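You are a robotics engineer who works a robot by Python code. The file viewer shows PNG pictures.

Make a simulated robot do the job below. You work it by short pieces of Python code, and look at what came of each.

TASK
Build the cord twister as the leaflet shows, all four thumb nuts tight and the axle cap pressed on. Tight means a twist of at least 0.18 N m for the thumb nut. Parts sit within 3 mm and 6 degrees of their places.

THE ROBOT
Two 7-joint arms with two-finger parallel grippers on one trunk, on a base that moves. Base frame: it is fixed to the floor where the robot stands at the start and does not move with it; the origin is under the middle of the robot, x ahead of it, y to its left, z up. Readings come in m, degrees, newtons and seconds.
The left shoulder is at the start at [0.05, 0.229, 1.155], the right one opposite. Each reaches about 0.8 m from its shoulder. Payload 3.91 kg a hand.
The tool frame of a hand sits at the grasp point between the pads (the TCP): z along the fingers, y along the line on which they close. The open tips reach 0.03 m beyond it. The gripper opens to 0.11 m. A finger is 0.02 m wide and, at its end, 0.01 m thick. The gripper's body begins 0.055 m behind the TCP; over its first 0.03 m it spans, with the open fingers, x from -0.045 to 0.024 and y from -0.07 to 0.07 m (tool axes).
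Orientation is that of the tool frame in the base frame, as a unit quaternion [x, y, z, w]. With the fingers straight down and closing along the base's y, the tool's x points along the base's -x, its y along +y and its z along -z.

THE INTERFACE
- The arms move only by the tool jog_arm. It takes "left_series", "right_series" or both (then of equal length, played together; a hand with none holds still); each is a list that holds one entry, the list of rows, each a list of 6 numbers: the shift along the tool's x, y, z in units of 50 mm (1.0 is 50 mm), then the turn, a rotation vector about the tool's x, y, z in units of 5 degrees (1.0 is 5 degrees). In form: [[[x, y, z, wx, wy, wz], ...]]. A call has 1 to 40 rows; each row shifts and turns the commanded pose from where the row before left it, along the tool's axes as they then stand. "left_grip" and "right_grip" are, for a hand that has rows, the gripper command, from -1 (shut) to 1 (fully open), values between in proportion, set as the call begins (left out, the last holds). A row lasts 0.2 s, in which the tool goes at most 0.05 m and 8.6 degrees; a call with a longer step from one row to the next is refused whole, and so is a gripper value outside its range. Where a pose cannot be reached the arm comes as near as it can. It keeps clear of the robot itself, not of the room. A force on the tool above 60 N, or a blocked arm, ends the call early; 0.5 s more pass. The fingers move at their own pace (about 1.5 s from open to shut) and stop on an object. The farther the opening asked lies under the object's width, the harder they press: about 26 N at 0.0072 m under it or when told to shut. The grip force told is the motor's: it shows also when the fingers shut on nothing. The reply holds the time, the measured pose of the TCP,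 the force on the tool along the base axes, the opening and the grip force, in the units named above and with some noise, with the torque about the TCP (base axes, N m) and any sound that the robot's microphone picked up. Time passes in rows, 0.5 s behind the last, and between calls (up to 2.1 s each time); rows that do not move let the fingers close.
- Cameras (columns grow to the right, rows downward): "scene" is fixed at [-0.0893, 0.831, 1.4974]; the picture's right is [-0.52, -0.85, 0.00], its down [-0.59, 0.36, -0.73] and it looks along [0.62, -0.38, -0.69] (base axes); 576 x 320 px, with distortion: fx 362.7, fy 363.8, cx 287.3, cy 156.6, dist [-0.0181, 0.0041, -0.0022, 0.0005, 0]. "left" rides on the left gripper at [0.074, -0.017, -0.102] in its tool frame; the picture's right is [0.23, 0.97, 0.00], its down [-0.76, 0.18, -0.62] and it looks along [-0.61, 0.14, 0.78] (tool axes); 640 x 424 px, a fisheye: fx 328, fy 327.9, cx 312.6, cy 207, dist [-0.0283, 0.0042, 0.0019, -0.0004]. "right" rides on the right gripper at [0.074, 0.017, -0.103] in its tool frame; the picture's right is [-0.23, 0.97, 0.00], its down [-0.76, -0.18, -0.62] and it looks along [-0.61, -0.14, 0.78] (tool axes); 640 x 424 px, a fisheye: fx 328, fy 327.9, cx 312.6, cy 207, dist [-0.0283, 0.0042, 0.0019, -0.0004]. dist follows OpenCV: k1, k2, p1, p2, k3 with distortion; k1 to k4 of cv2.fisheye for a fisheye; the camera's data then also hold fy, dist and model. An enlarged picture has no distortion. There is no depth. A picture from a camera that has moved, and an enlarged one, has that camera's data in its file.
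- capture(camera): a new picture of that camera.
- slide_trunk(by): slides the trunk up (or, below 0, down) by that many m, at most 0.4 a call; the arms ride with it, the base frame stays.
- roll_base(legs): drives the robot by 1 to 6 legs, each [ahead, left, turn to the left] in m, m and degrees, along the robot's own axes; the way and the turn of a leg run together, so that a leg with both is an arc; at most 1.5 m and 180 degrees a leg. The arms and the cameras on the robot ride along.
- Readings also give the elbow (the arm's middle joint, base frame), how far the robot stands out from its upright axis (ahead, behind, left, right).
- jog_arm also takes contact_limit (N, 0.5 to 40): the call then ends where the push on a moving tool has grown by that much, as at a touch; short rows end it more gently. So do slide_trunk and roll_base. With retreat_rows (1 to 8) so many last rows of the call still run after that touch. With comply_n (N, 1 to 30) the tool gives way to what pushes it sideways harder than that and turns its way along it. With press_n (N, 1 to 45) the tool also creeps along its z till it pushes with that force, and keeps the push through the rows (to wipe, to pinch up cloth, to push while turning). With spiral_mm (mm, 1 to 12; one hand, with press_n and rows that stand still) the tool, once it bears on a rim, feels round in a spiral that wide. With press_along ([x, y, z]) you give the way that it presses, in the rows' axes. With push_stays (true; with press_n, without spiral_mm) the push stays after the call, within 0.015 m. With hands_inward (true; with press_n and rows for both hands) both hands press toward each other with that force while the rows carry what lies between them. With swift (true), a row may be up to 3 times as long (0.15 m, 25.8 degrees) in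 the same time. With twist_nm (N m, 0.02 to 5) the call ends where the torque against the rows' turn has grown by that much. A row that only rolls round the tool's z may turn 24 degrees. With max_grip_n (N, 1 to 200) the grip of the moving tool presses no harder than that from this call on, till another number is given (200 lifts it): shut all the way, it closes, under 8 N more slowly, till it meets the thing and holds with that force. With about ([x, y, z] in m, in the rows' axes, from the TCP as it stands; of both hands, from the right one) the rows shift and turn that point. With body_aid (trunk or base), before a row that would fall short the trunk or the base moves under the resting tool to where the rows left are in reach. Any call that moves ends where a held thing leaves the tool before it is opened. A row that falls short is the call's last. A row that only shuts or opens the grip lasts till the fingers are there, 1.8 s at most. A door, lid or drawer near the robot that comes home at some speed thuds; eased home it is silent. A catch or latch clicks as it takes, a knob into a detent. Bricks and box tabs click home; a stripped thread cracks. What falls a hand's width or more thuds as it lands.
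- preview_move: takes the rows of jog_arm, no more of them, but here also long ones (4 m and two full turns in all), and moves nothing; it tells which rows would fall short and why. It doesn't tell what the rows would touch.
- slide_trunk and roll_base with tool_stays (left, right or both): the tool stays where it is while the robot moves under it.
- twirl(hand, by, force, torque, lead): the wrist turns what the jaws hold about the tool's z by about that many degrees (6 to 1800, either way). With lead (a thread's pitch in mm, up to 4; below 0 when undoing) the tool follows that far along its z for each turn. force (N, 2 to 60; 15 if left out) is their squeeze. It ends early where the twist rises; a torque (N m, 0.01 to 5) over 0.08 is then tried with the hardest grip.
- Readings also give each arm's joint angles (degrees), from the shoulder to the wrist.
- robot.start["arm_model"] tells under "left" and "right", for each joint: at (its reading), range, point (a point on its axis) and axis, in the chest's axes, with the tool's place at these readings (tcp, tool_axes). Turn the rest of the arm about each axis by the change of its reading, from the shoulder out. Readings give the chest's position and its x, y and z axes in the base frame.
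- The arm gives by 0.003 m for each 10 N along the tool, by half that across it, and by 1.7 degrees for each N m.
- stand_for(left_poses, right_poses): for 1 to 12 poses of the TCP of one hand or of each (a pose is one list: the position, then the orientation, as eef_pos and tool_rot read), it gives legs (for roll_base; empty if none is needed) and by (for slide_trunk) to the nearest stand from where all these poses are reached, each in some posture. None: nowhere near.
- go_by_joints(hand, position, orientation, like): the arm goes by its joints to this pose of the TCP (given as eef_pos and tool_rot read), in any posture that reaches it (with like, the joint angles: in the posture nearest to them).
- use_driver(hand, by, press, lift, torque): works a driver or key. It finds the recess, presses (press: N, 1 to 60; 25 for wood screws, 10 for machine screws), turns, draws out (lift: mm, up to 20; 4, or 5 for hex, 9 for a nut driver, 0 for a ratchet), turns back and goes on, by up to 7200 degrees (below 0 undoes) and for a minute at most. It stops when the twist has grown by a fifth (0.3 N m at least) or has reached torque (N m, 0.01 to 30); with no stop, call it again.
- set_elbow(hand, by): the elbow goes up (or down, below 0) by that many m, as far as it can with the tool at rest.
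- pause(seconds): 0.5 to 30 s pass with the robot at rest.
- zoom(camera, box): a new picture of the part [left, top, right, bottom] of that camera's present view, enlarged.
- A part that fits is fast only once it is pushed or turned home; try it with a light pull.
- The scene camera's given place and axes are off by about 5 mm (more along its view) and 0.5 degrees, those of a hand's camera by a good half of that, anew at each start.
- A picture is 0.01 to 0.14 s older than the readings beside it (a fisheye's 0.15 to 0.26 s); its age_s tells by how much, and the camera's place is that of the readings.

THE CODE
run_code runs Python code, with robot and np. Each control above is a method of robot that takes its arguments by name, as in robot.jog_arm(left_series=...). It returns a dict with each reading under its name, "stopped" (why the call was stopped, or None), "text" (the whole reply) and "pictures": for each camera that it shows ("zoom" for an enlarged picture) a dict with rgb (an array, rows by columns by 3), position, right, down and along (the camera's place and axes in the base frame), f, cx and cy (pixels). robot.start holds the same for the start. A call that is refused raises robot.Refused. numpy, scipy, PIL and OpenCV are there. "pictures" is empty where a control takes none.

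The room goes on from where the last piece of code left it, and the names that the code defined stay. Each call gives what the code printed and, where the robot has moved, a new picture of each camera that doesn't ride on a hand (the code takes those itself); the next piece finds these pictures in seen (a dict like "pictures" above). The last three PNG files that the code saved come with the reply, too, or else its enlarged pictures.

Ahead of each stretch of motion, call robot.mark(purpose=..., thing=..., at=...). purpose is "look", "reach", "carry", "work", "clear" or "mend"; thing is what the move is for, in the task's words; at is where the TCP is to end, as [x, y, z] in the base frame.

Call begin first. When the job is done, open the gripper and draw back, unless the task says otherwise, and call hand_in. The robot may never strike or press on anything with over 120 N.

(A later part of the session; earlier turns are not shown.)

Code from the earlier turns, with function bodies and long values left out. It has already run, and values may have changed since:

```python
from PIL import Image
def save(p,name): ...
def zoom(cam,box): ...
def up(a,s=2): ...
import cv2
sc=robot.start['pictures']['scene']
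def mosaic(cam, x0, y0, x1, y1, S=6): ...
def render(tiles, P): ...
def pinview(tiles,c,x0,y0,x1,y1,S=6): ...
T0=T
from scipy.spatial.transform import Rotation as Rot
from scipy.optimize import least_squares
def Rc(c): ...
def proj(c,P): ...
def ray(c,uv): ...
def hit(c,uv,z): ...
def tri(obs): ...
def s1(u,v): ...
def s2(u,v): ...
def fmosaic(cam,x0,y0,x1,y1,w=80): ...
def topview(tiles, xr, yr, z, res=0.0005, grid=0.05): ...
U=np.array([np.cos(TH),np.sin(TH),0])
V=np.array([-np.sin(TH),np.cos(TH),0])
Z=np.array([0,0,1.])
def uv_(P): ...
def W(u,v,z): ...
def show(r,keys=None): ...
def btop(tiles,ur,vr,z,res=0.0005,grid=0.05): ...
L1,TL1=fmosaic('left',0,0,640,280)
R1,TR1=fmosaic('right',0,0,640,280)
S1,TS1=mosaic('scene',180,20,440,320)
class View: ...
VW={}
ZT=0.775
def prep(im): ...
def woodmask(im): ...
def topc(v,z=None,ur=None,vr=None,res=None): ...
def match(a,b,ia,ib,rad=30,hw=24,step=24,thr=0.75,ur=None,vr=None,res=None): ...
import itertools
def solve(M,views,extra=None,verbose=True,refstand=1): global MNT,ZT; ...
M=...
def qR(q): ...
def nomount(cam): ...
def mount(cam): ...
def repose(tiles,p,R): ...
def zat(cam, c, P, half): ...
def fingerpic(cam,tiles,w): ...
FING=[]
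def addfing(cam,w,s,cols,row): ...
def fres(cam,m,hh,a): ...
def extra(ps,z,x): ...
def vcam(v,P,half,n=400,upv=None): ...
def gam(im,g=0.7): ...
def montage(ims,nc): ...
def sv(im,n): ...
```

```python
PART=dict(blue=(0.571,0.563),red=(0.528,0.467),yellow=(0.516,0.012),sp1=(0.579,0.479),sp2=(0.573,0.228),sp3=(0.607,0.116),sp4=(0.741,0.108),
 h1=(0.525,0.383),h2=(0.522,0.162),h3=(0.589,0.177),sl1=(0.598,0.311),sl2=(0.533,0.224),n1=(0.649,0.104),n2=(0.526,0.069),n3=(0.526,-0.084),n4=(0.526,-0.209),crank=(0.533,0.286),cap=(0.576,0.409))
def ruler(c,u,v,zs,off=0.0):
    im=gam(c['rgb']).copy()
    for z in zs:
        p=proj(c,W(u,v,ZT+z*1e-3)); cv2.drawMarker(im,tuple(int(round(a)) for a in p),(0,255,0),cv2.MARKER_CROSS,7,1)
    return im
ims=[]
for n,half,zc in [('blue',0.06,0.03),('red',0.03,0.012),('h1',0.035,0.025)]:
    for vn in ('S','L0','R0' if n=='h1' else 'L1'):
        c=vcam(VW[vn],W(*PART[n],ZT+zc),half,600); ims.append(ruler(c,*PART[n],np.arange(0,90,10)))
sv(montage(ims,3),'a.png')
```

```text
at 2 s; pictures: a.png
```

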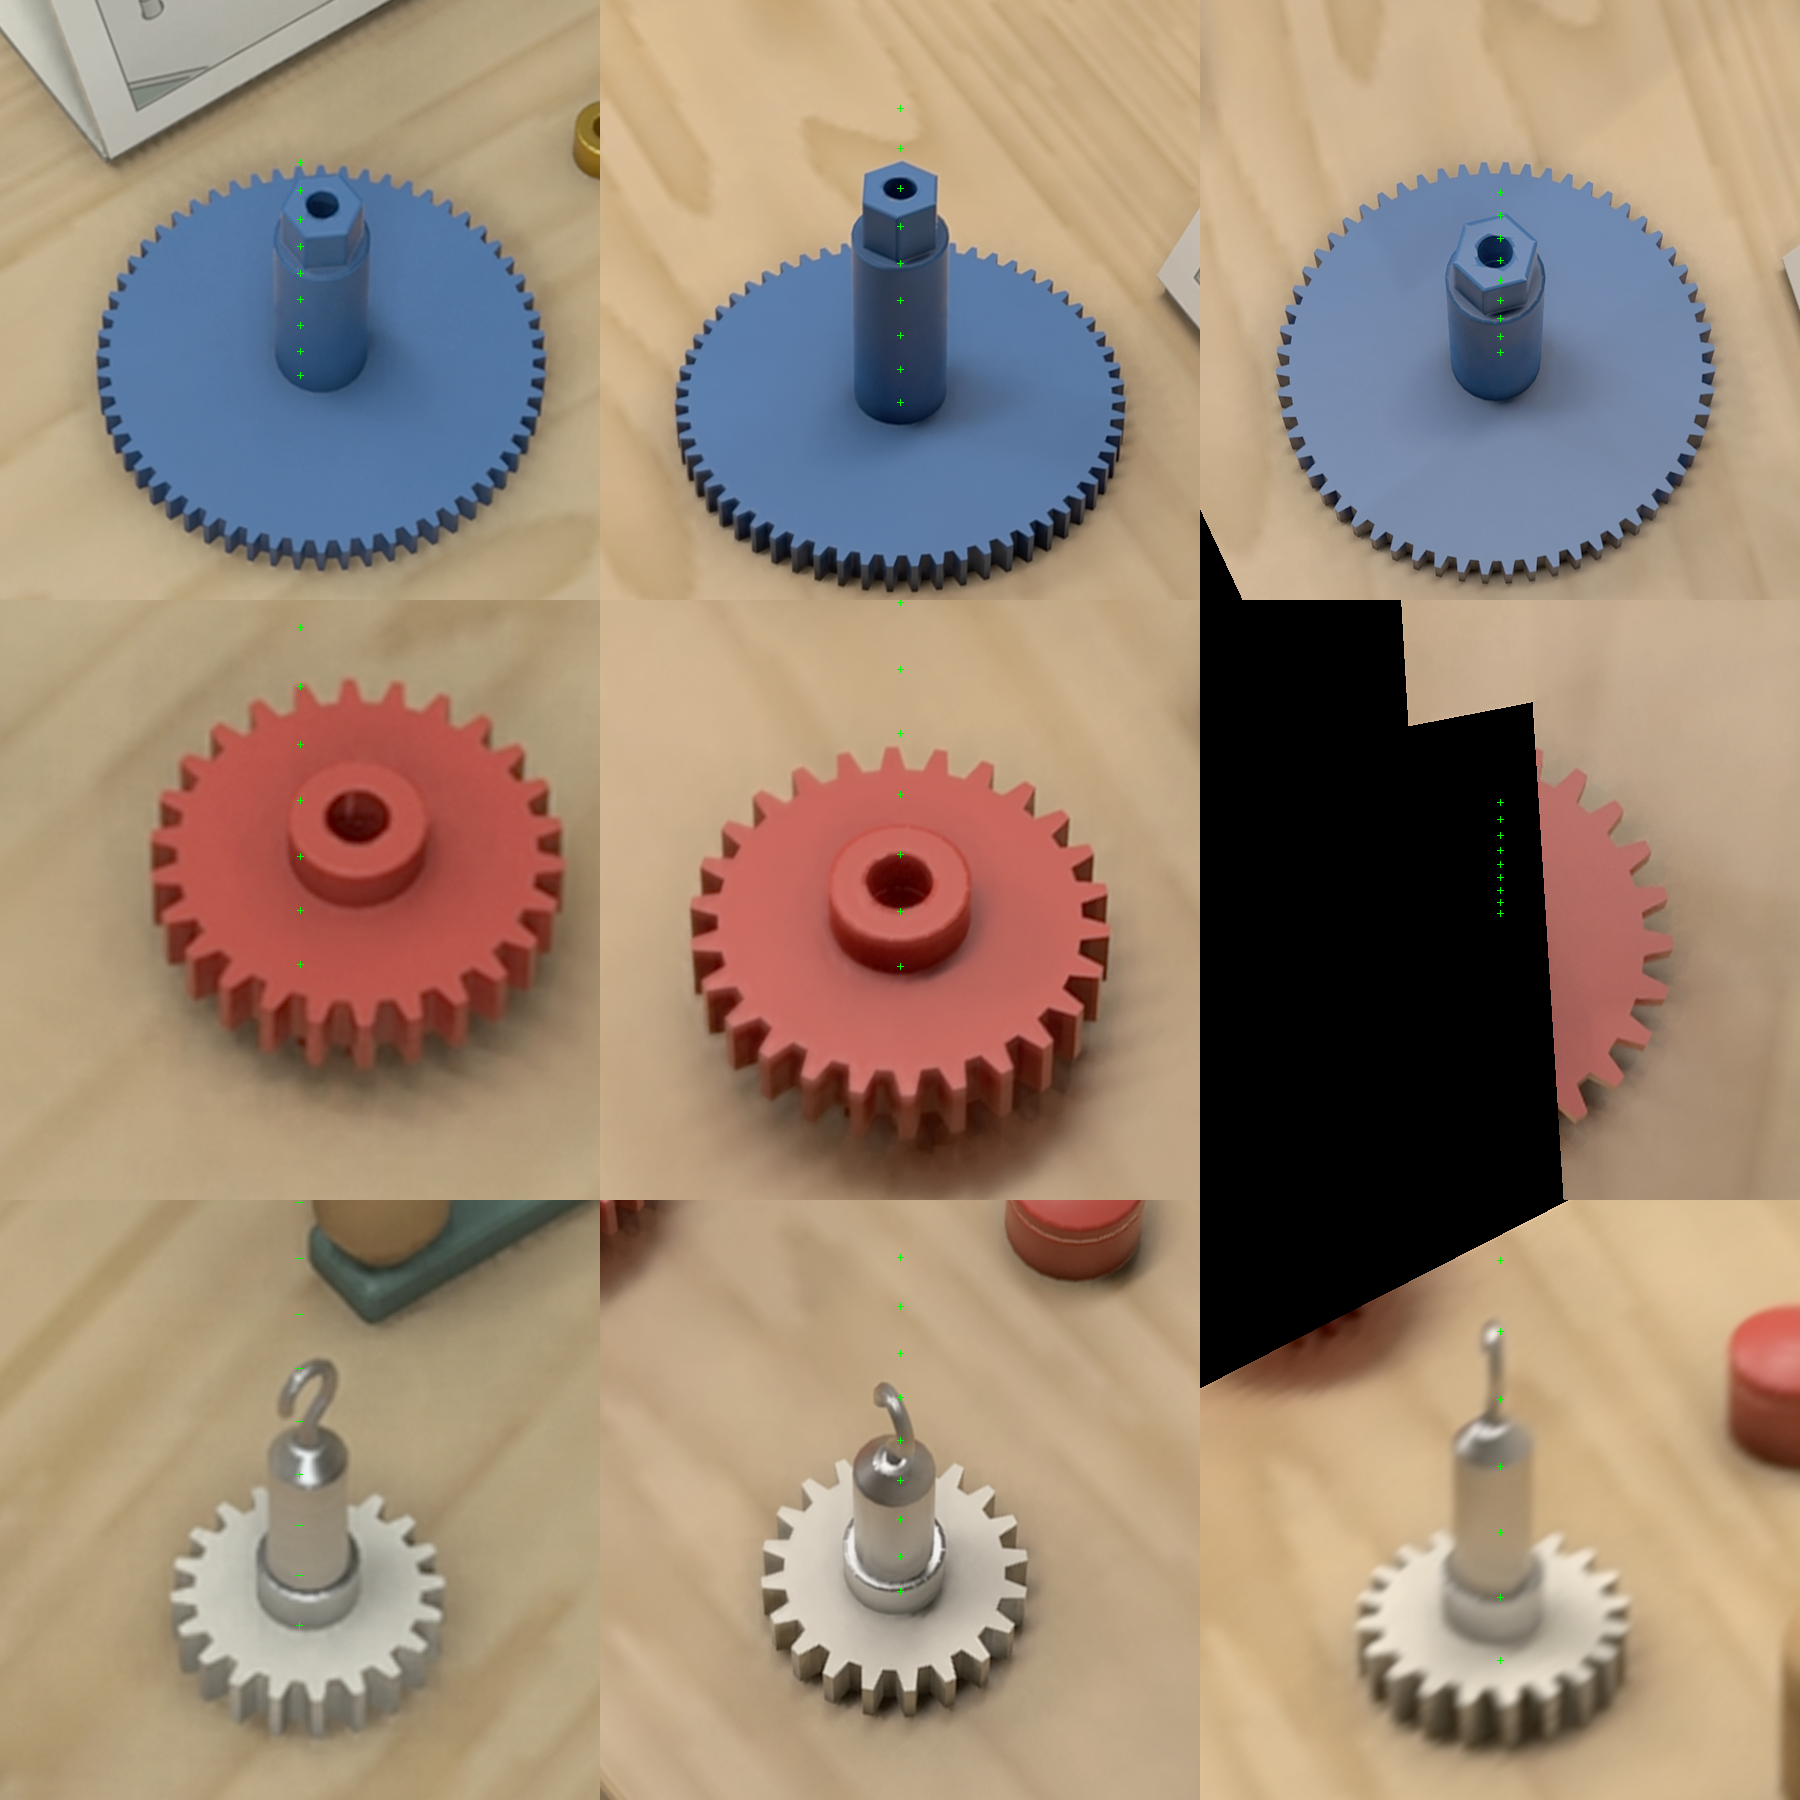

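```python
from scipy.ndimage import map_coordinates, gaussian_filter
BF=np.stack([U,V,Z],1)   # bench->world
class Fr:
    # part frame: origin o (world), axes R; model units mm
    def __init__(s,o,R=None): s.o=np.asarray(o,float); s.R=BF if R is None else R
    def w(s,p): return s.o+np.asarray(p)@s.R.T*1e-3
    def az(s,cp): d=(cp-s.o)@s.R; return np.arctan2(d[1],d[0]),np.hypot(d[0],d[1])*1e3
    def circ(s,cp,r,z,a0=-180,a1=180,n=None,at=(0,0)):
        f=Fr(s.w([at[0],at[1],0]),s.R); az,_=f.az(cp); n=n or max(6,int(abs(a1-a0)/8)); a=az+np.radians(np.linspace(a0,a1,n))
        return f.w(np.stack([r*np.cos(a),r*np.sin(a),z+0*a],-1)),np.stack([-np.sin(a),np.cos(a),0*a],-1)@s.R.T
    def sil(s,cp,r,z0,z1,sides=(-1,1),n=10,at=(0,0)):
        f=Fr(s.w([at[0],at[1],0]),s.R); az,D=f.az(cp); P=[]
        for sd in sides:
            a=az+sd*np.arccos(min(1,r/max(D,1e-6))); P+=[[r*np.cos(a),r*np.sin(a),z] for z in np.linspace(z0,z1,n)]
        return f.w(P),np.tile(s.R[:,2],(len(P),1))
    def seg(s,a,b,n=5,m=0.15):
        a=np.array(a,float);b=np.array(b,float); t=np.linspace(m,1-m,n)[:,None] if n>1 else np.array([[0.5]]); d=(b-a)/np.linalg.norm(b-a)
        return s.w(a+(b-a)*t),np.tile(s.R@d,(n,1))
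    def poly(s,n,Rr,ph,z,k=4,idx=None):
        a=np.radians(ph+np.arange(n+1)*360/n); p=np.stack([Rr*np.cos(a),Rr*np.sin(a),z+0*a],-1)
        return cat([s.seg(p[i],p[i+1],k) for i in (range(n) if idx is None else idx)])
    def gear(s,N,ro,ph,z,dep=3.3,wt=0.6,wr=1.45,idx=None):
        P=[];Tn=[]
        loc=np.array([[ro-dep*0.3,wt+(wr-wt)*0.3],[ro-dep*0.65,wt+(wr-wt)*0.65],[ro-dep*0.3,-wt-(wr-wt)*0.3],[ro-dep*0.65,-wt-(wr-wt)*0.65],[ro,0]])
        tn=np.array([[-dep,wr-wt]]*2+[[-dep,wt-wr]]*2+[[0,1]],float); tn/=np.linalg.norm(tn,axis=1,keepdims=True)
        a=np.radians(ph+(np.arange(N) if idx is None else np.array(idx))*360/N)[:,None]; c,sn=np.cos(a),np.sin(a)
        P=np.stack([c*loc[:,0]-sn*loc[:,1],sn*loc[:,0]+c*loc[:,1],z+0*c*loc[:,0]],-1).reshape(-1,3)
        Tn=np.stack([c*tn[:,0]-sn*tn[:,1],sn*tn[:,0]+c*tn[:,1],0*c*tn[:,0]],-1).reshape(-1,3)
        return s.w(P),Tn@s.R.T
def cat(L): return np.concatenate([l[0] for l in L]),np.concatenate([l[1] for l in L])
def efit(model,x0,cams,free=None,rng=(1.5,0.8,0.4,0.3),sig=None,blur=0.08,draw=True,minG=2.0):
    x=dict(x0); free=list(free or x0.keys())
    for c in cams:
        if 'g' not in c:
            c['s']=c['f']/c['D']*1e-3; g=np.sqrt(c['rgb'].astype(np.float32))*16
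            c['g']=[gaussian_filter(g[...,k],max(0.8,blur*c['s'])) for k in range(3)]
    for rg in rng:
        obs=[]
        for c in cams:
            P,Tn=model(x,c); p=proj(c,P); t=proj(c,P+Tn*1e-4)-p; t/=np.linalg.norm(t,axis=1,keepdims=True); n=np.stack([-t[:,1],t[:,0]],-1)
            k=np.arange(-int(rg*c['s']*2)-3,int(rg*c['s']*2)+4)*0.5; pr=0
            for dt in (-1,0,1):
                q=p[:,None]+n[:,None]*k[None,:,None]+t[:,None]*dt*max(1,0.1*c['s'])
                pr=pr+np.stack([map_coordinates(g,[q[...,1],q[...,0]],order=1,mode='nearest') for g in c['g']],-1)/3
            gr=np.linalg.norm(pr[:,2:]-pr[:,:-2],axis=-1); kk=k[1:-1]
            sc_=gr*np.exp(-0.5*(kk/(rg*c['s']*1.2))**2); loc=np.zeros_like(gr,bool); loc[:,1:-1]=(gr[:,1:-1]>=gr[:,:-2])&(gr[:,1:-1]>=gr[:,2:])
            j=np.clip((sc_*loc).argmax(1),1,len(kk)-2); i=np.arange(len(j)); a,b,d=gr[i,j-1],gr[i,j],gr[i,j+1]
            off=kk[j]+0.5*np.clip(0.5*(a-d)/np.minimum(a-2*b+d,-1e-6),-1,1)
            w=np.clip(b*c['s']/10/minG/2,0,1)*loc[i,j]*(p.min(1)>2)*(p.max(1)<c['rgb'].shape[0]-3)
            if 'mask' in c: w=w*c['mask'](P,p)
            obs.append((p+n*off[:,None],n,w))
        def res(y):
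            xx=dict(x); xx.update(zip(free,y)); o=[]
            for c,(e,n,w) in zip(cams,obs): o.append(((proj(c,model(xx,c)[0])-e)*n).sum(1)/c['s']*w)
            o.append(np.array([(xx[k]-x0[k])/(sig or {}).get(k,30)*0.1 for k in free]))
            return np.concatenate(o)
        s=least_squares(res,[x[k] for k in free],loss='cauchy',f_scale=max(0.06,rg/5),x_scale=1.0,diff_step=None); x.update(zip(free,s.x))
    ims=[]
    for c,(e,n,w) in zip(cams,obs):
        im=gam(c['rgb']).copy()
        for q in proj(c,model(x,c)[0]): cv2.circle(im,(int(round(q[0]*16)),int(round(q[1]*16))),14,(0,255,0),-1,cv2.LINE_AA,4)
        ims.append(im)
    x['_rms']=float(np.median(np.abs(s.fun[np.abs(s.fun)>0]))); return x,ims
def fmt(x): return {k:round(float(v),2) for k,v in x.items()}
def FT(x): return Fr(W(x['u']*1e-3,x['v']*1e-3,ZT+x.get('z0',0)*1e-3))
def best_phase(model,x,cams,key,per,n=12):
    bs=[]
    for ph in np.arange(n)*per/n:
        xx=dict(x); xx[key]=ph; sc_=0
        for c in cams:
            P,Tn=model(xx,c); p=proj(c,P); t=proj(c,P+Tn*1e-4)-p; t/=np.linalg.norm(t,axis=1,keepdims=True); nn=np.stack([-t[:,1],t[:,0]],-1)*max(1,0.25*c['f']/c['D']*1e-3)
            f=lambda q: np.stack([map_coordinates(c['rgb'][...,k].astype(np.float32),[q[:,1],q[:,0]],order=1,mode='nearest') for k in range(3)],-1)
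            sc_+=np.sqrt(np.linalg.norm(f(p+nn)-f(p-nn),axis=1)).mean()
        bs.append(sc_)
    return np.argmax(bs)*per/n
def m_blue0(x,c):
    f=FT(x); cp=c['position']; return cat([f.circ(cp,x['rh'],x['H']),f.sil(cp,x['r'],20,45)])
cams=[vcam(VW[n],W(*PART['blue'],ZT+0.03),0.06,900) for n in ('S','L0','L1')]
x,ims=efit(m_blue0,dict(u=567,v=560,rh=3.3,H=72,r=9),cams,rng=(3,2,1,.5,.3)); print(fmt(x))
def m_blue(x,c):
    f=FT(x); cp=c['position']; return cat([f.circ(cp,x['rh'],x['H']),f.sil(cp,x['r'],20,45),f.gear(60,x['ro'],x['ph'],x['t']),f.poly(6,x['Rx'],x['px'],x['H']),f.circ(cp,x['r'],x['Hs'],-80,80)])
x.pop('_rms'); x.update(ro=46.5,t=8,Rx=8,px=0,Hs=60,ph=0)
x['ph']=best_phase(m_blue,x,cams,'ph',6); x['px']=best_phase(m_blue,x,cams,'px',60)
xb,ims=efit(m_blue,x,cams,rng=(1,.7,.5,.3)); print(fmt(xb)); sv(montage(ims,2),'a.png')
```

```text
{'u': 567.06, 'v': 560.5, 'rh': 3.06, 'H': 67.82, 'r': 9.14, '_rms': 0.03}
{'u': 567.18, 'v': 560.4, 'rh': 3.06, 'H': 67.58, 'r': 9.14, 'ro': 46.32, 't': 7.89, 'Rx': 7.76, 'px': -2.41, 'Hs': 59.43, 'ph': 3.74, '_rms': 0.04}
at 2 s; pictures: a.png
```

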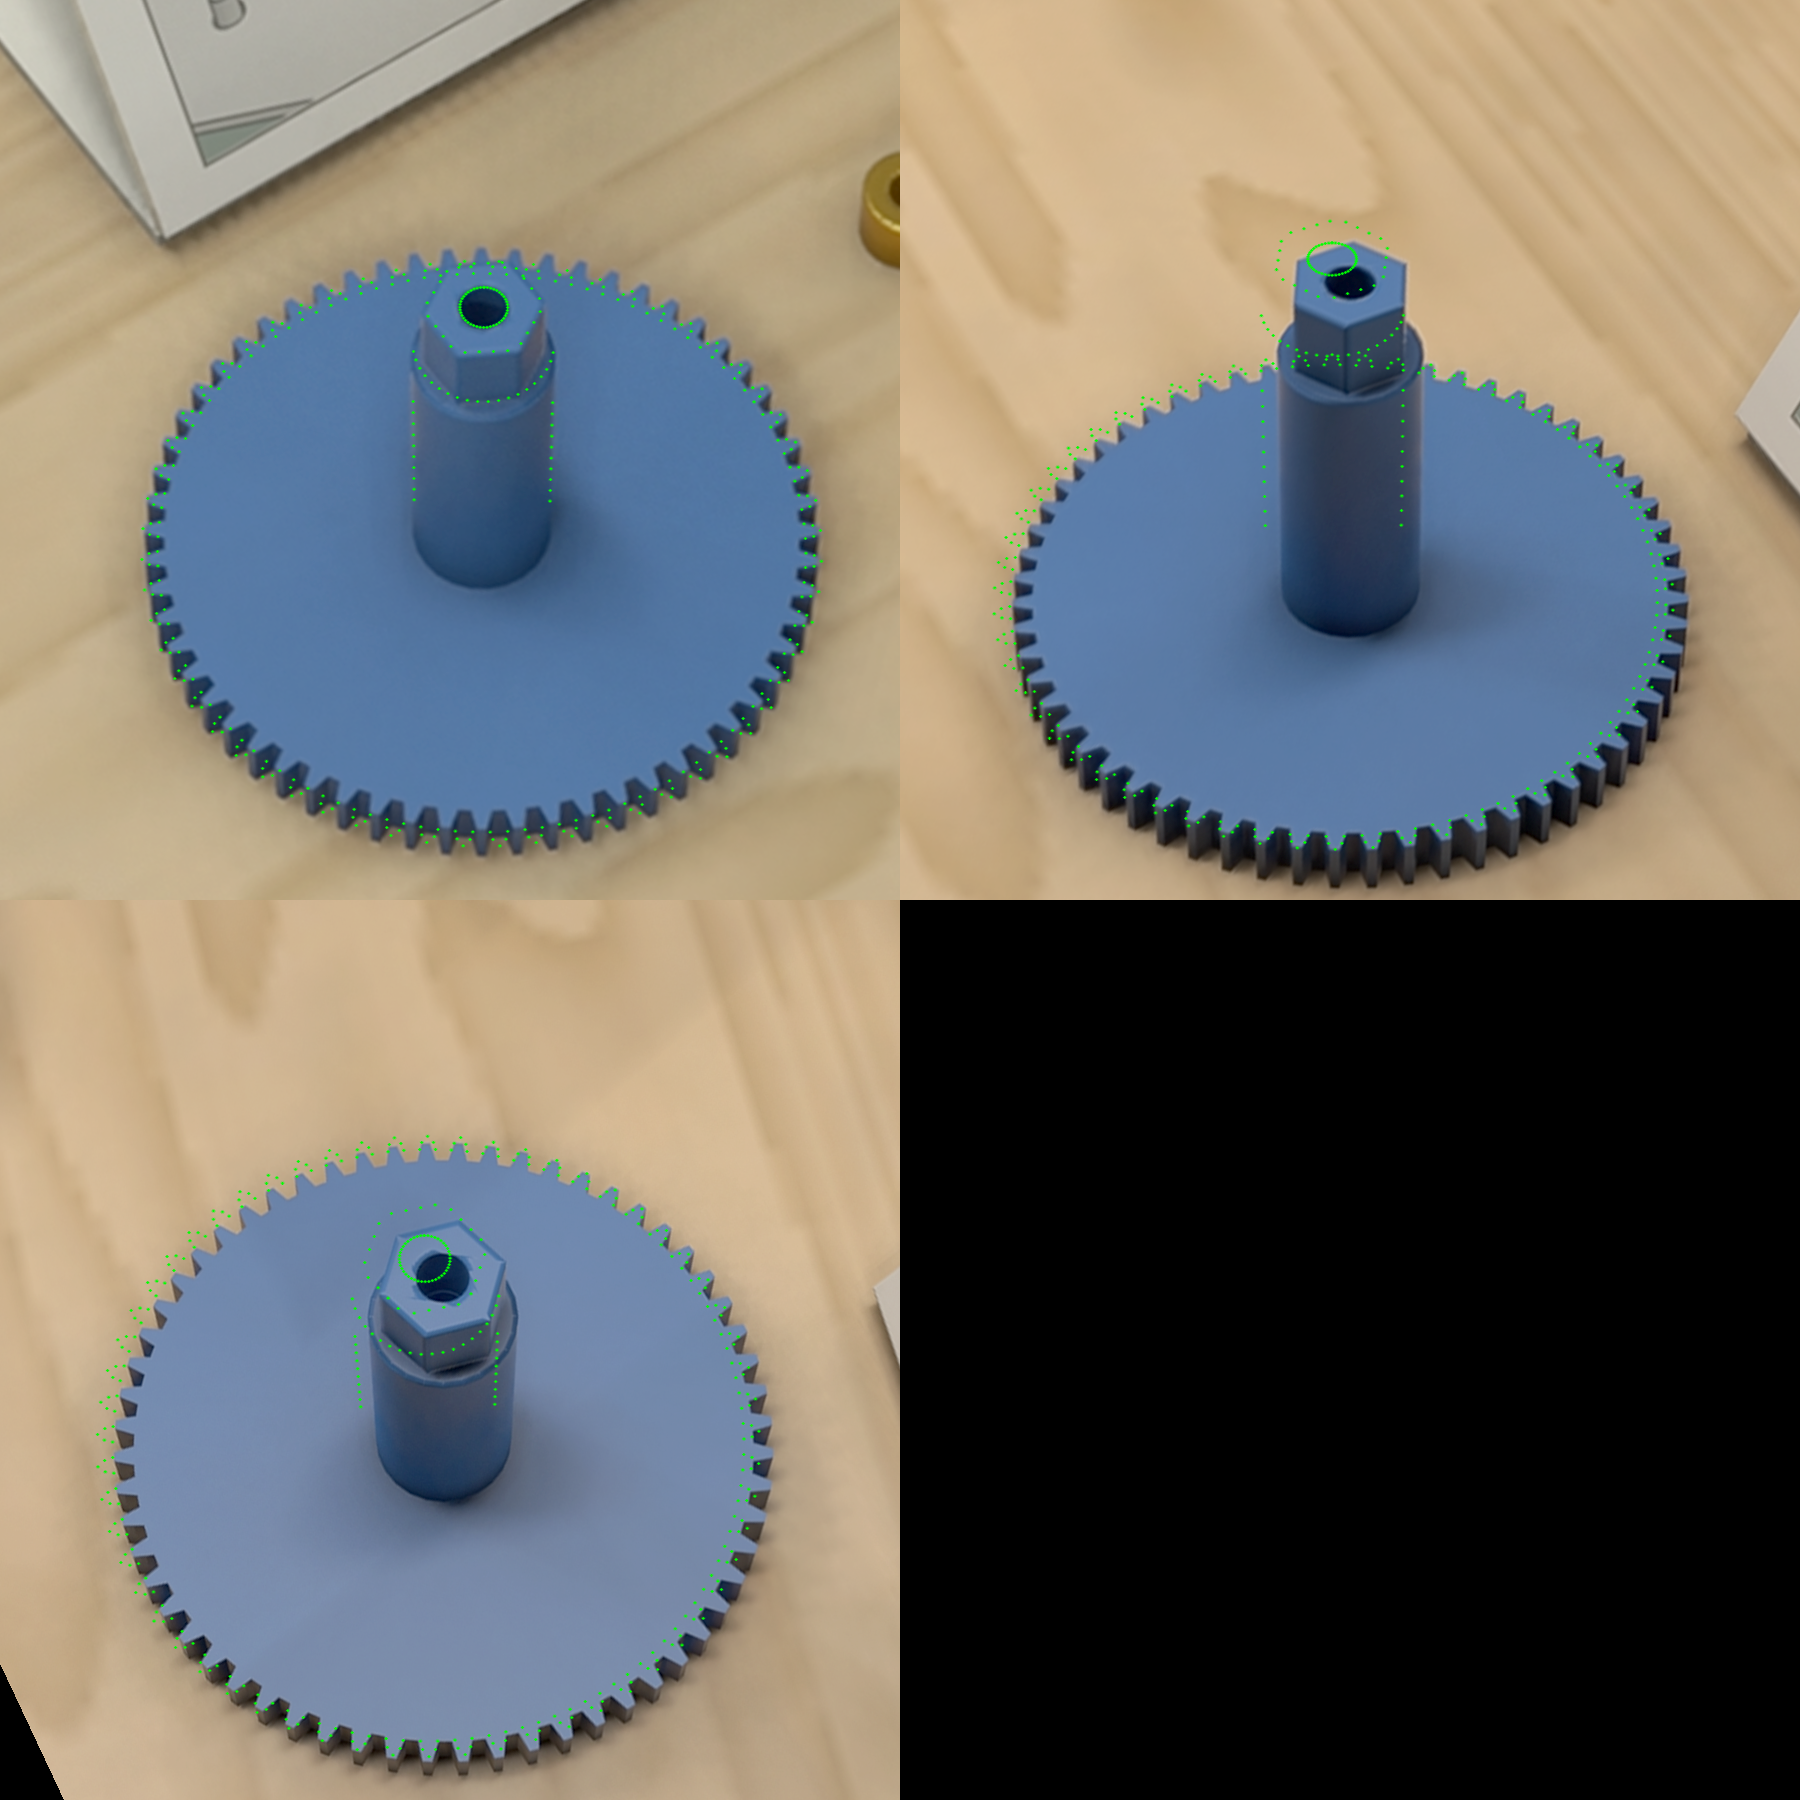

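```python
X,e=tri([(cams[0],(484,307)),(cams[1],(450,282)),(cams[2],(242,377))]); print(uv_(X),e)
X,e=tri([(cams[0],(484,307)),(cams[1],(450,282)),(cams[2],(442,377))]); print(uv_(X),e)
b=uv_(X)*1e3
x=dict(u=b[0],v=b[1],rh=3.2,H=b[2]-ZT*1e3,r=9.1,ro=46.5,t=8,Rx=8,px=0,Hs=b[2]-ZT*1e3-12,ph=0)
x['ph']=best_phase(m_blue,x,cams,'ph',6); x['px']=best_phase(m_blue,x,cams,'px',60)
xb,ims=efit(m_blue,x,cams,rng=(1.5,1,.7,.5,.3)); print(fmt(xb)); sv(montage(ims,2),'a.png')
```

```text
[0.5584 0.5589 0.8613] [np.float64(0.00683201817908926), np.float64(0.009926814414408501), np.float64(0.013411323442609965)]
[0.569  0.559  0.8531] [np.float64(2.6040871490246817e-05), np.float64(3.2321332002392874e-05), np.float64(6.697019490059808e-06)]
{'u': 569.07, 'v': 559.04, 'rh': 3.12, 'H': 63.89, 'r': 9.32, 'ro': 46.16, 't': 7.82, 'Rx': 8.09, 'px': 0.25, 'Hs': 52.82, 'ph': 0.8, '_rms': 0.06}
at 2 s; pictures: a.png
```

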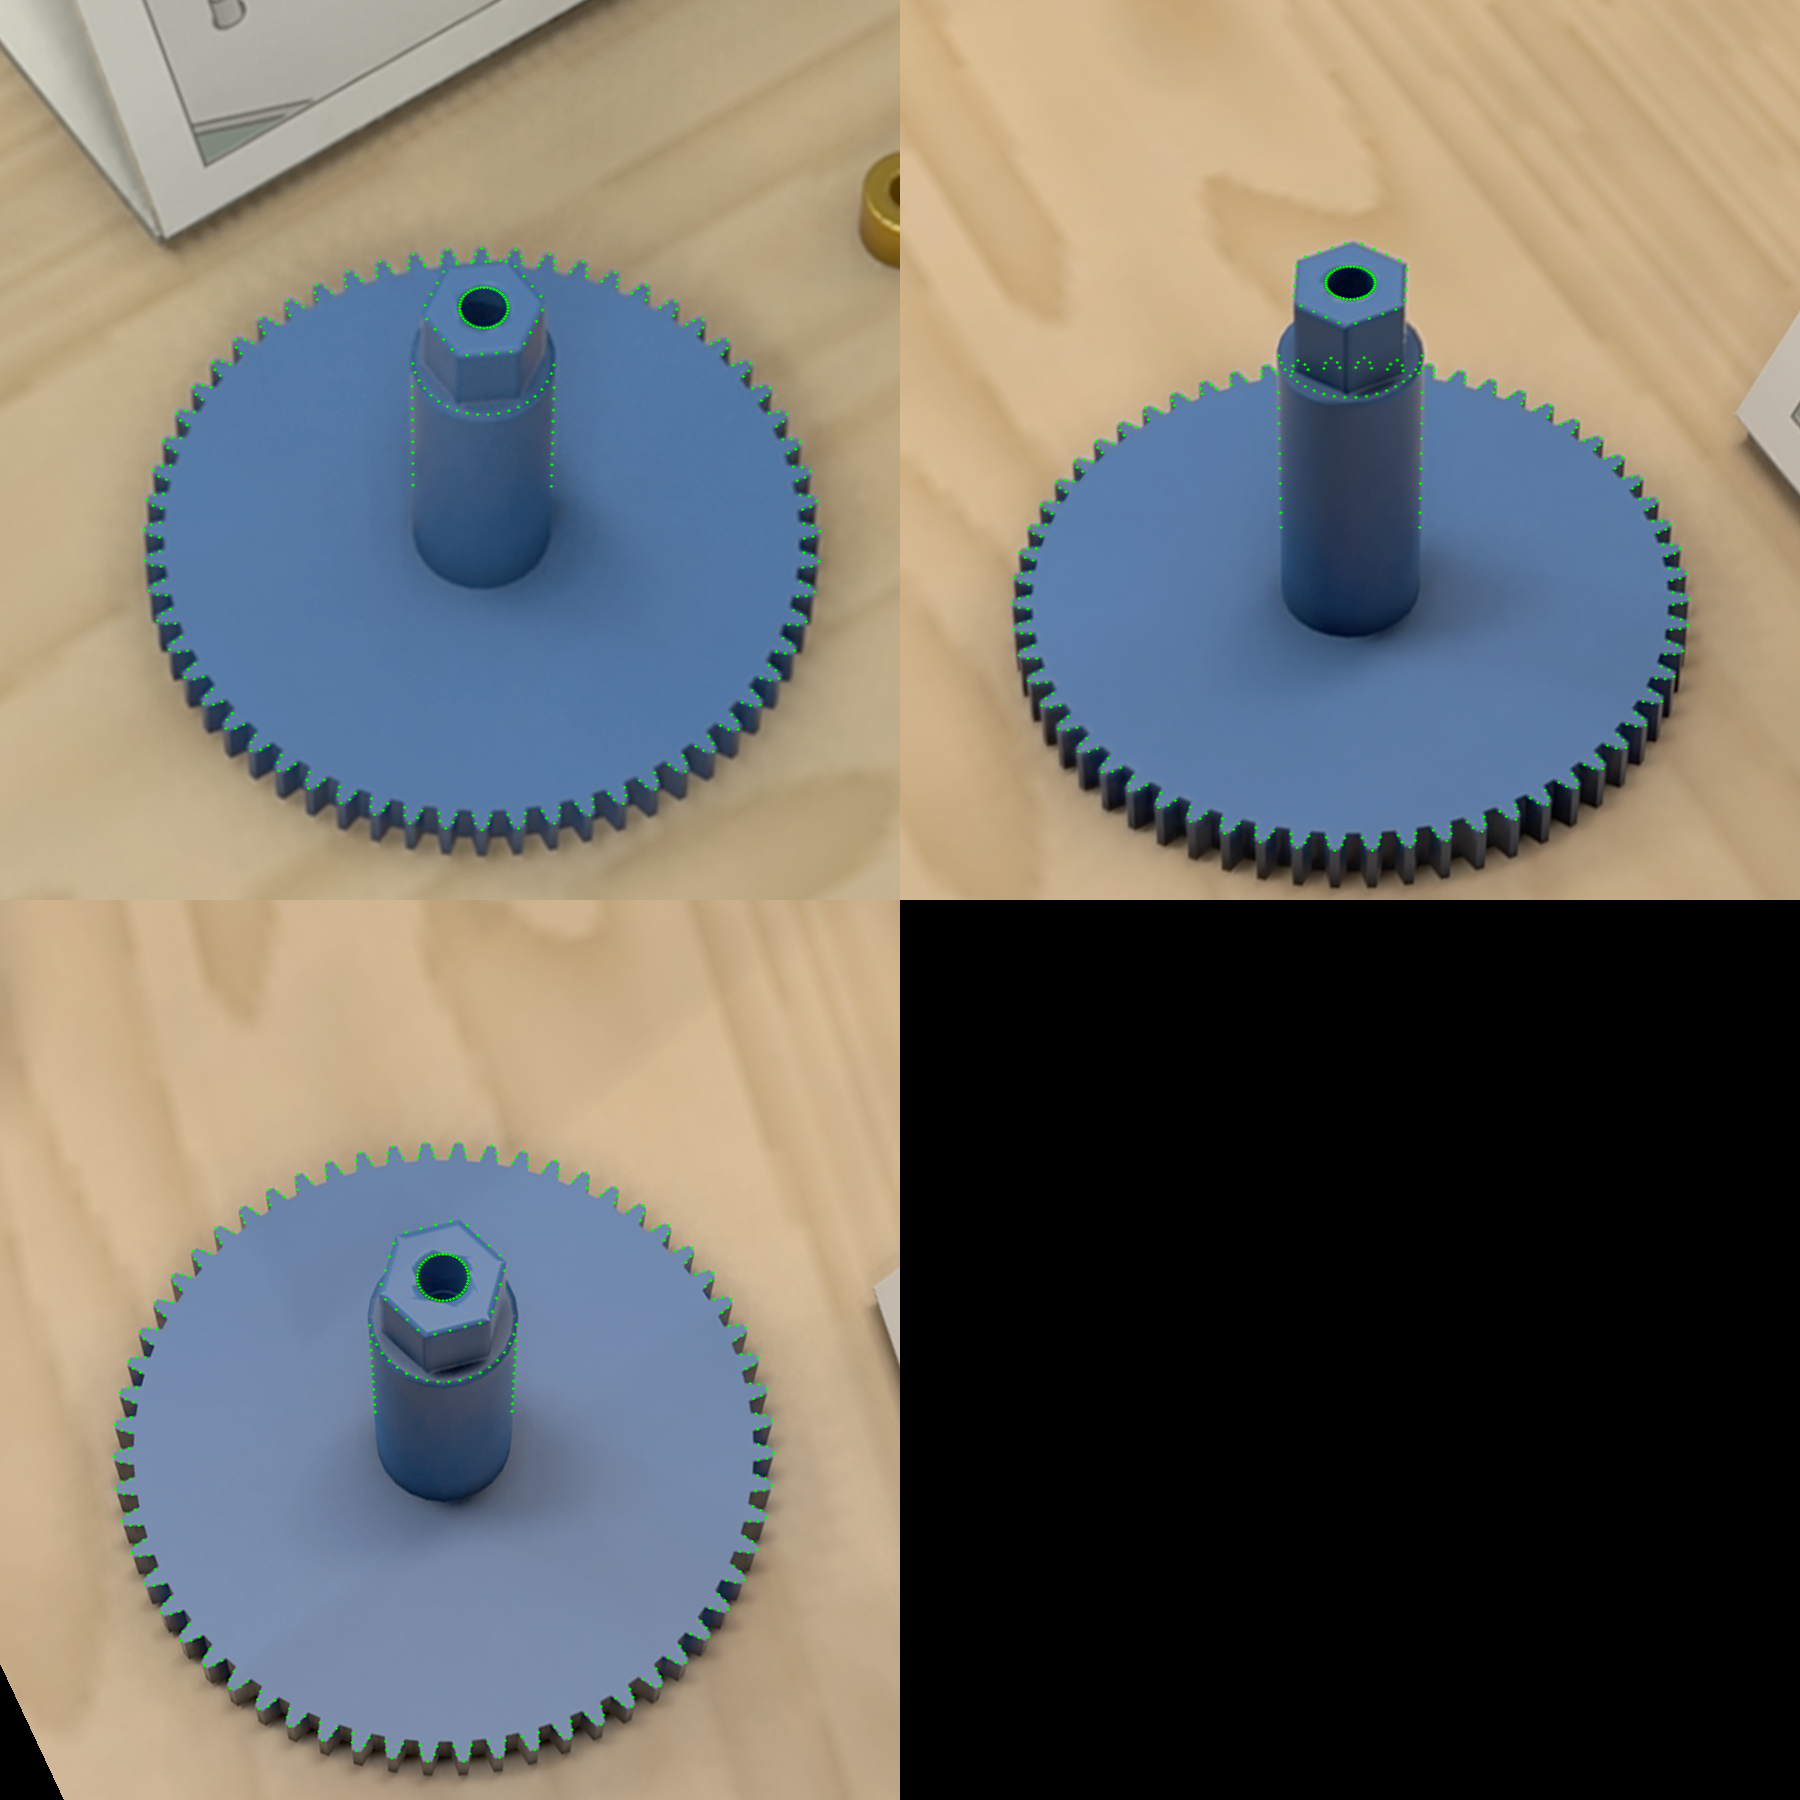

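```python
def score(model,x,cams,wd=0.35):
    s=0
    for c in cams:
        if 'fl' not in c: c['fl']=[gaussian_filter(np.sqrt(c['rgb'][...,k].astype(np.float32))*16,1.0) for k in range(3)]
        P,Tn=model(x,c); p=proj(c,P); t=proj(c,P+Tn*1e-4)-p; t/=np.linalg.norm(t,axis=1,keepdims=True); nn=np.stack([-t[:,1],t[:,0]],-1)*max(1,wd*c['f']/c['D']*1e-3)
        f=lambda q: np.stack([map_coordinates(g,[q[:,1],q[:,0]],order=1,mode='nearest') for g in c['fl']],-1)
        s+=np.sqrt(np.linalg.norm(f(p+nn)-f(p-nn),axis=1)).mean()
    return s
def coarse(model,x,cams,grids,wd=0.5):
    best=(-1,None)
    for vals in itertools.product(*grids.values()):
        xx=dict(x); xx.update({k:x[k]+d for k,d in zip(grids,vals)}); s=score(model,xx,cams,wd)
        if s>best[0]: best=(s,xx)
    return best[1]
def m_tube(x,c):
    f=FT(x); cp=c['position']; L=[f.circ(cp,x['r'],x['H']),f.circ(cp,x['r'],0,-70,70),f.sil(cp,x['r'],1,x['H']-1,n=6)]
    if x.get('rh',0)>0: L.append(f.circ(cp,x['rh'],x['H']))
    return cat(L)
FIT={'blue':xb}; ims=[]
g5=np.arange(-5,5.1,1)
for n,vs,d in [('sp1',('S','L0','L1'),dict(r=6.7,H=10,rh=3.2)),('sp2',('S','L0','L1','R0'),dict(r=6.7,H=10,rh=3.2)),('sp3',('S','L0','R1','R0'),dict(r=6.7,H=10,rh=3.2)),('sp4',('L0','R1','R0'),dict(r=6.7,H=10,rh=3.2)),
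   ('sl1',('S','L0','L1','R0'),dict(r=7,H=28,rh=3.2)),('sl2',('S','L0','L1','R0'),dict(r=7,H=28,rh=3.2)),('cap',('S','L0','L1','R0'),dict(r=9,H=14))]:
    cams=[vcam(VW[k],W(*PART[n],ZT+d['H']*5e-4),0.02,260) for k in vs]
    x=coarse(m_tube,dict(u=PART[n][0]*1e3,v=PART[n][1]*1e3,**d),cams,dict(u=g5[2:-2],v=g5[2:-2],H=[-4,-2,0,2,4]))
    x,im=efit(m_tube,x,cams,rng=(1,.7,.5,.3)); FIT[n]=x; print(n,fmt(x)); ims+=(im+[im[0]*0])[:4]
sv(montage(ims,8),'a.png')
```

```text
sp1 {'u': 578.6, 'v': 478.03, 'r': 6.86, 'H': 10.05, 'rh': 3.17, '_rms': 0.06}
sp2 {'u': 571.85, 'v': 227.97, 'r': 6.91, 'H': 9.87, 'rh': 3.19, '_rms': 0.08}
sp3 {'u': 606.21, 'v': 116.52, 'r': 6.89, 'H': 9.73, 'rh': 3.14, '_rms': 0.09}
sp4 {'u': 741.47, 'v': 108.38, 'r': 7.0, 'H': 9.75, 'rh': 3.14, '_rms': 0.06}
sl1 {'u': 597.82, 'v': 310.91, 'r': 7.34, 'H': 25.83, 'rh': 3.28, '_rms': 0.08}
sl2 {'u': 532.3, 'v': 224.45, 'r': 7.33, 'H': 25.92, 'rh': 3.28, '_rms': 0.09}
cap {'u': 576.17, 'v': 409.58, 'r': 8.81, 'H': 12.97, '_rms': 0.1}
at 2 s; pictures: none, as the robot has not moved
```

```python
sv(cv2.resize(montage(ims,8),None,fx=0.75,fy=0.75,interpolation=cv2.INTER_AREA),'a.png')
def m_yel(x,c):
    f=FT(x); cp=c['position']; return cat([f.circ(cp,x['rh'],x['t']),f.gear(20,x['ro'],x['ph'],x['t'],wt=x['wt'],wr=x['wr'])])
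def m_red(x,c):
    f=FT(x); cp=c['position']; return cat([f.circ(cp,x['rh'],x['H']),f.circ(cp,x['r'],x['H']),f.gear(28,x['ro'],x['ph'],x['t'],wt=x['wt'],wr=x['wr'])])
def m_hook(x,c):
    f=FT(x); cp=c['position']; return cat([f.sil(cp,x['r'],18,32),f.gear(20,x['ro'],x['ph'],x['t'],wt=0.6,wr=1.45)])
def m_nut(x,c):
    f=FT(x); cp=c['position']; return cat([f.circ(cp,x['rh'],x['H']),f.poly(12,x['R'],x['ph'],x['H'],k=3)])
ims=[]; g3=np.arange(-3,3.1,1)
for n,m,vs,d,gr,half in [('yellow',m_yel,('S','L0','L1','R0'),dict(rh=3.2,t=8,ro=16.3,ph=0,wt=.6,wr=1.45),dict(u=g3,v=g3,ph=[0,4.5,9,13.5]),0.022),
  ('red',m_red,('S','L0'),dict(rh=3.2,t=18,H=24,r=7,ro=22.3,ph=0,wt=.6,wr=1.45),dict(u=g5,v=g5-3,ph=[0,4.3,8.6],t=[-2,0,2]),0.03),
  ('h1',m_hook,('S','L0','R0'),dict(r=4.8,t=8,ro=16.3,ph=0),dict(u=g3,v=g3,ph=[0,4.5,9,13.5]),0.028),
  ('h2',m_hook,('S','L0','L1','R0'),dict(r=4.8,t=8,ro=16.3,ph=0),dict(u=g3,v=g3,ph=[0,4.5,9,13.5]),0.028),
  ('h3',m_hook,('S','L0','L1','R0'),dict(r=4.8,t=8,ro=16.3,ph=0),dict(u=g3,v=g3,ph=[0,4.5,9,13.5]),0.028),
  ('n1',m_nut,('S','L0','R1','R0'),dict(rh=2.8,H=12,R=12.5,ph=0),dict(u=g3,v=g3,H=[-2,0,2]),0.02),
  ('n2',m_nut,('S','L0','L1','R0'),dict(rh=2.8,H=12,R=12.5,ph=0),dict(u=g3,v=g3,H=[-2,0,2]),0.02),
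  ('n3',m_nut,('S','L0','R1','R0'),dict(rh=2.8,H=12,R=12.5,ph=0),dict(u=g3,v=g3*2,H=[-2,0,2]),0.02),
  ('n4',m_nut,('L0','R1','R0'),dict(rh=2.8,H=12,R=12.5,ph=0),dict(u=g3,v=g3*2,H=[-2,0,2]),0.02)]:
    cams=[vcam(VW[k],W(*PART[n],ZT+0.012),half,320) for k in vs]
    x=coarse(m,dict(u=PART[n][0]*1e3,v=PART[n][1]*1e3,**d),cams,gr)
    if m is m_nut: x['ph']=best_phase(m,x,cams,'ph',30)
    x,im=efit(m,x,cams,rng=(1,.7,.5,.3)); FIT[n]=x; print(n,fmt(x)); ims+=im
sv(montage(ims,6),'b.png')
```

```text
yellow {'u': 515.44, 'v': 14.64, 'rh': 3.11, 't': 7.9, 'ro': 16.22, 'ph': 14.64, 'wt': 0.7, 'wr': 1.48, '_rms': 0.05}
red {'u': 525.13, 'v': 461.63, 'rh': 3.1, 't': 15.07, 'H': 23.88, 'r': 6.49, 'ro': 22.31, 'ph': 5.0, 'wt': 0.68, 'wr': 1.39, '_rms': 0.06}
h1 {'u': 524.01, 'v': 382.86, 'r': 4.68, 't': 7.93, 'ro': 16.28, 'ph': 3.06, '_rms': 0.05}
h2 {'u': 520.57, 'v': 162.84, 'r': 4.63, 't': 8.0, 'ro': 16.24, 'ph': -1.12, '_rms': 0.06}
h3 {'u': 588.28, 'v': 178.14, 'r': 4.7, 't': 7.91, 'ro': 16.26, 'ph': 1.16, '_rms': 0.05}
n1 {'u': 648.23, 'v': 104.8, 'rh': 3.23, 'H': 13.66, 'R': 12.71, 'ph': 20.2, '_rms': 0.09}
n2 {'u': 524.54, 'v': 70.87, 'rh': 3.25, 'H': 14.16, 'R': 12.26, 'ph': 25.36, '_rms': 0.08}
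n3 {'u': 525.55, 'v': -80.81, 'rh': 3.23, 'H': 13.87, 'R': 12.51, 'ph': 7.46, '_rms': 0.07}
n4 {'u': 525.88, 'v': -205.09, 'rh': 3.15, 'H': 13.6, 'R': 12.78, 'ph': 14.64, '_rms': 0.08}
at 2 s; pictures: a.png, b.png
```

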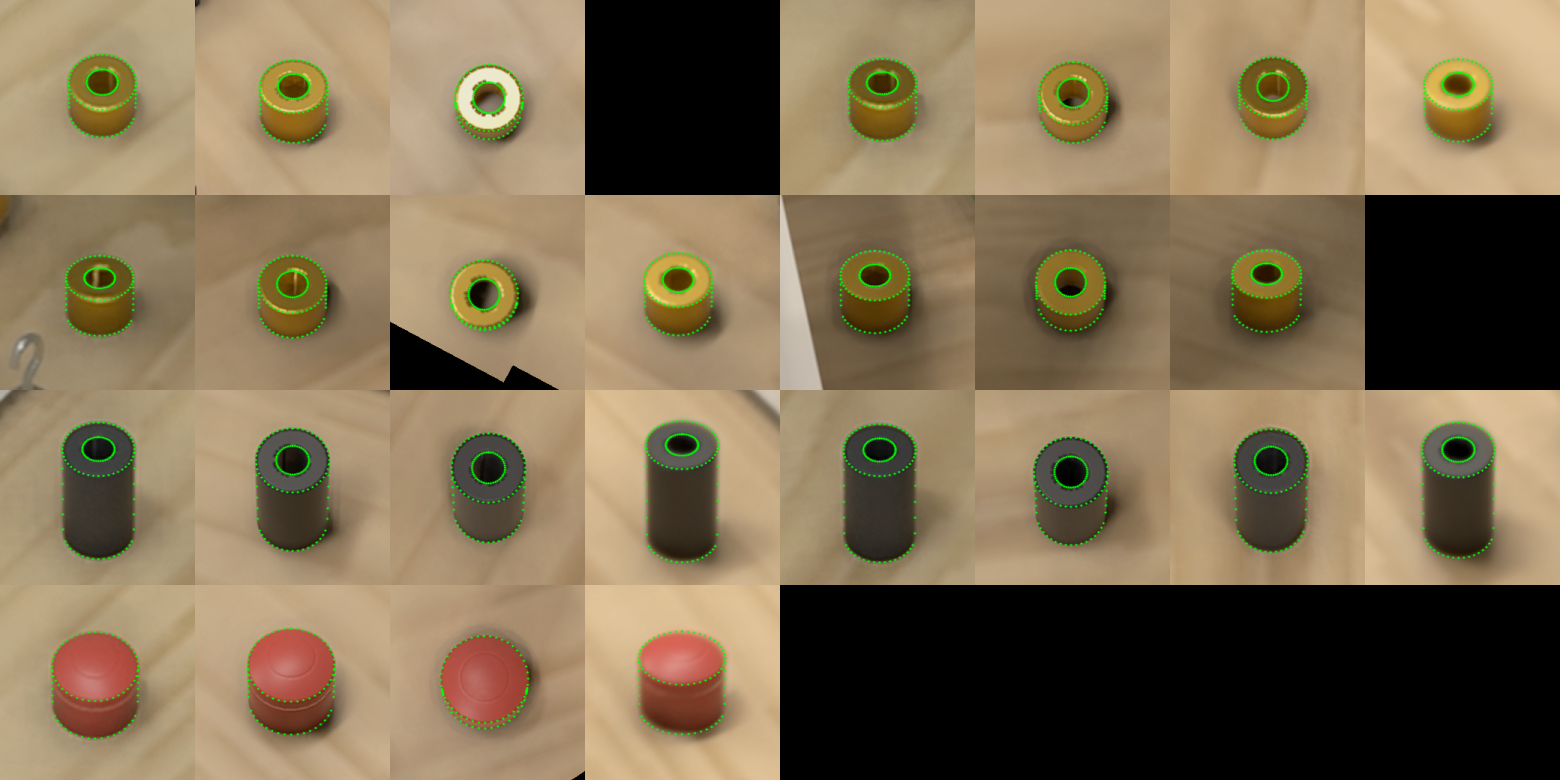

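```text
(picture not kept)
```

```python
def m_red(x,c):
    f=FT(x); cp=c['position']; return cat([f.circ(cp,x['rh'],x['H']),f.circ(cp,x['r'],x['H']),f.gear(26,x['ro'],x['ph'],x['t'],wt=.7,wr=1.48)])
cams=[vcam(VW[k],W(0.525,0.4616,ZT+0.012),0.028,400) for k in ('S','L0')]
x=dict(u=525.13,v=461.63,rh=3.1,H=23.9,r=6.5,ro=20.7,t=18,ph=0); x['ph']=best_phase(m_red,x,cams,'ph',360/26)
x,im=efit(m_red,x,cams); FIT['red']=x; print(fmt(x)); sv(montage(im,2),'a.png')
PIN=dict(red=(0.644,-0.005,22),yel=(0.642,-0.032,8),blue=(0.639,-0.092,72),hFL=(0.670,0.018,28),hFR=(0.667,-0.031,28),hNL=(0.621,0.021,28),hNR=(0.618,-0.028,28),sFL=(0.706,0.052,42),sFR=(0.693,-0.159,42),sNL=(0.590,0.059,42),sNR=(0.576,-0.152,42))
VW['S2']=View('S2','scene',sc,TS1); VW['S2'].p=VW['S'].p; VW['S2'].R=VW['S'].R; S2=VW.pop('S2')
ims=[]
for n in ('red','yel','blue','hNR','sNL','sFL'):
    u,v,h=PIN[n]
    for vw in (VW['S'],VW['L1'],VW['R1']):
        c=vcam(vw,W(u,v,ZT+0.014+h*1e-3),0.012,200); im=gam(c['rgb']).copy(); cv2.drawMarker(im,(100,100),(0,255,0),cv2.MARKER_CROSS,7,1); ims.append(im)
sv(montage(ims,6),'b.png')
```

```text
{'u': 525.17, 'v': 461.67, 'rh': 3.13, 'H': 23.92, 'r': 6.47, 'ro': 20.64, 't': 17.89, 'ph': 9.09, '_rms': 0.05}
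at 2 s; pictures: a.png, b.png
```

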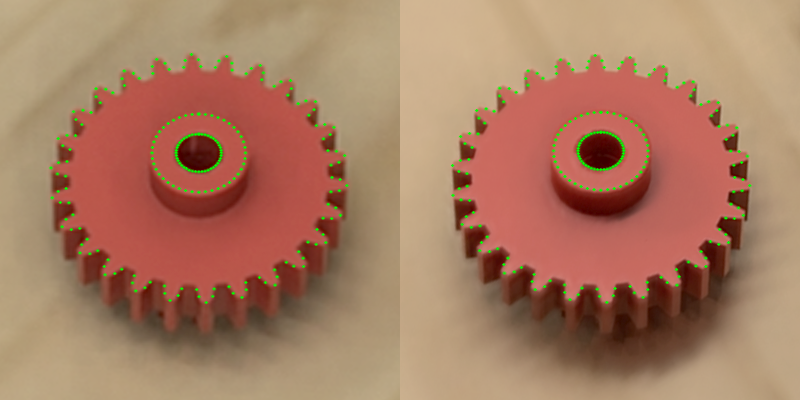

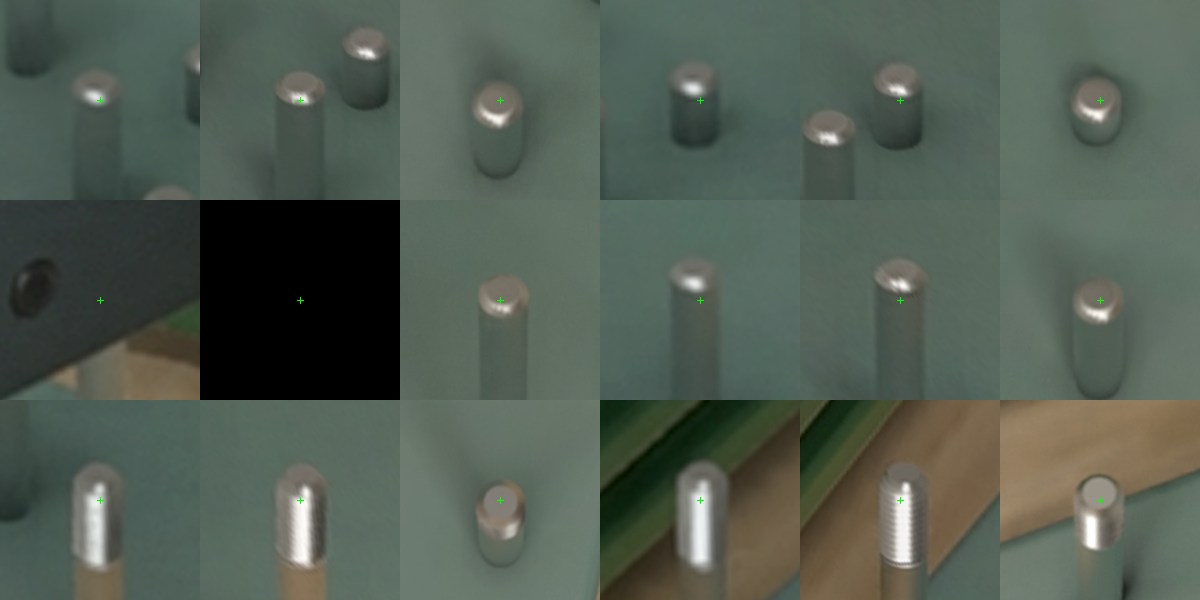

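```python
def m_pin(x,c):
    f=FT(x); cp=c['position']; H=x['H']
    return cat([f.circ(cp,x['rt'],H,110,250,n=8),f.circ(cp,x['r'],H-x['ch'],-75,75,n=9),f.sil(cp,x['r'],max(H-16,x['zp']+1),H-2.5,n=7),f.circ(cp,x['r'],x['zp'],-60,60,n=7)])
PV=dict(red=('S','L1','R1'),yel=('S','L1','R1'),blue=('S2','R1','R0'),hFL=('L0','L1','R1'),hFR=('S','L1','R1'),hNL=('S','L1','R1','R0'),hNR=('S','L1','R1'),sFL=('S','L1','R1','R0'),sFR=('S2','R1','R0'),sNL=('S','L1','R1','R0'),sNR=('S2','L0','R1','R0'))
H0=dict(red=37.5,yel=25,blue=87.5,h=45,s=60); ims=[]; PF={}
for n,(u,v,_) in PIN.items():
    h=H0.get(n,H0.get(n[0]))
    cams=[vcam(S2 if k=='S2' else VW[k],W(u,v,ZT+(h+15)/2*1e-3),max(0.012,(h-15)*0.5e-3),int(max(0.012,(h-15)*0.5e-3)*16000)) for k in PV[n]]
    x=dict(u=u*1e3,v=v*1e3,H=h,rt=2,r=3,ch=1,zp=15)
    x=coarse(m_pin,x,cams,dict(u=np.arange(-1.5,1.6,.5),v=np.arange(-1.5,1.6,.5),H=[-1,0,1]),0.3)
    x,im=efit(m_pin,x,cams,rng=(.7,.5,.3),free=['u','v','H','zp','r'],minG=0.7); PF[n]=x; print(n,fmt(x)); ims+=[cv2.resize(i,(250,250),interpolation=cv2.INTER_AREA) for i in im[:3]]
sv(montage(ims,6),'b.png')
```

```text
red {'u': 643.88, 'v': -4.37, 'H': 39.23, 'rt': 2.0, 'r': 2.92, 'ch': 1.0, 'zp': 14.86, '_rms': 0.06}
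yel {'u': 642.05, 'v': -30.97, 'H': 26.68, 'rt': 2.0, 'r': 2.96, 'ch': 1.0, 'zp': 15.93, '_rms': 0.08}
blue {'u': 640.62, 'v': -90.52, 'H': 88.29, 'rt': 2.0, 'r': 2.91, 'ch': 1.0, 'zp': 14.17, '_rms': 0.06}
hFL {'u': 671.32, 'v': 17.65, 'H': 45.64, 'rt': 2.0, 'r': 3.0, 'ch': 1.0, 'zp': 15.42, '_rms': 0.06}
hFR {'u': 666.69, 'v': -30.67, 'H': 46.97, 'rt': 2.0, 'r': 3.01, 'ch': 1.0, 'zp': 16.97, '_rms': 0.07}
hNL {'u': 621.36, 'v': 20.3, 'H': 46.2, 'rt': 2.0, 'r': 2.94, 'ch': 1.0, 'zp': 16.06, '_rms': 0.06}
hNR {'u': 617.94, 'v': -26.95, 'H': 47.41, 'rt': 2.0, 'r': 3.01, 'ch': 1.0, 'zp': 17.41, '_rms': 0.07}
sFL {'u': 705.25, 'v': 52.48, 'H': 60.79, 'rt': 2.0, 'r': 2.99, 'ch': 1.0, 'zp': 15.41, '_rms': 0.07}
sFR {'u': 691.73, 'v': -156.71, 'H': 60.77, 'rt': 2.0, 'r': 2.95, 'ch': 1.0, 'zp': 15.46, '_rms': 0.06}
sNL {'u': 589.78, 'v': 59.97, 'H': 60.8, 'rt': 2.0, 'r': 2.95, 'ch': 1.0, 'zp': 15.97, '_rms': 0.06}
sNR {'u': 577.44, 'v': -152.27, 'H': 58.52, 'rt': 2.0, 'r': 3.01, 'ch': 1.0, 'zp': 15.62, '_rms': 0.07}
at 2 s; pictures: b.png
```

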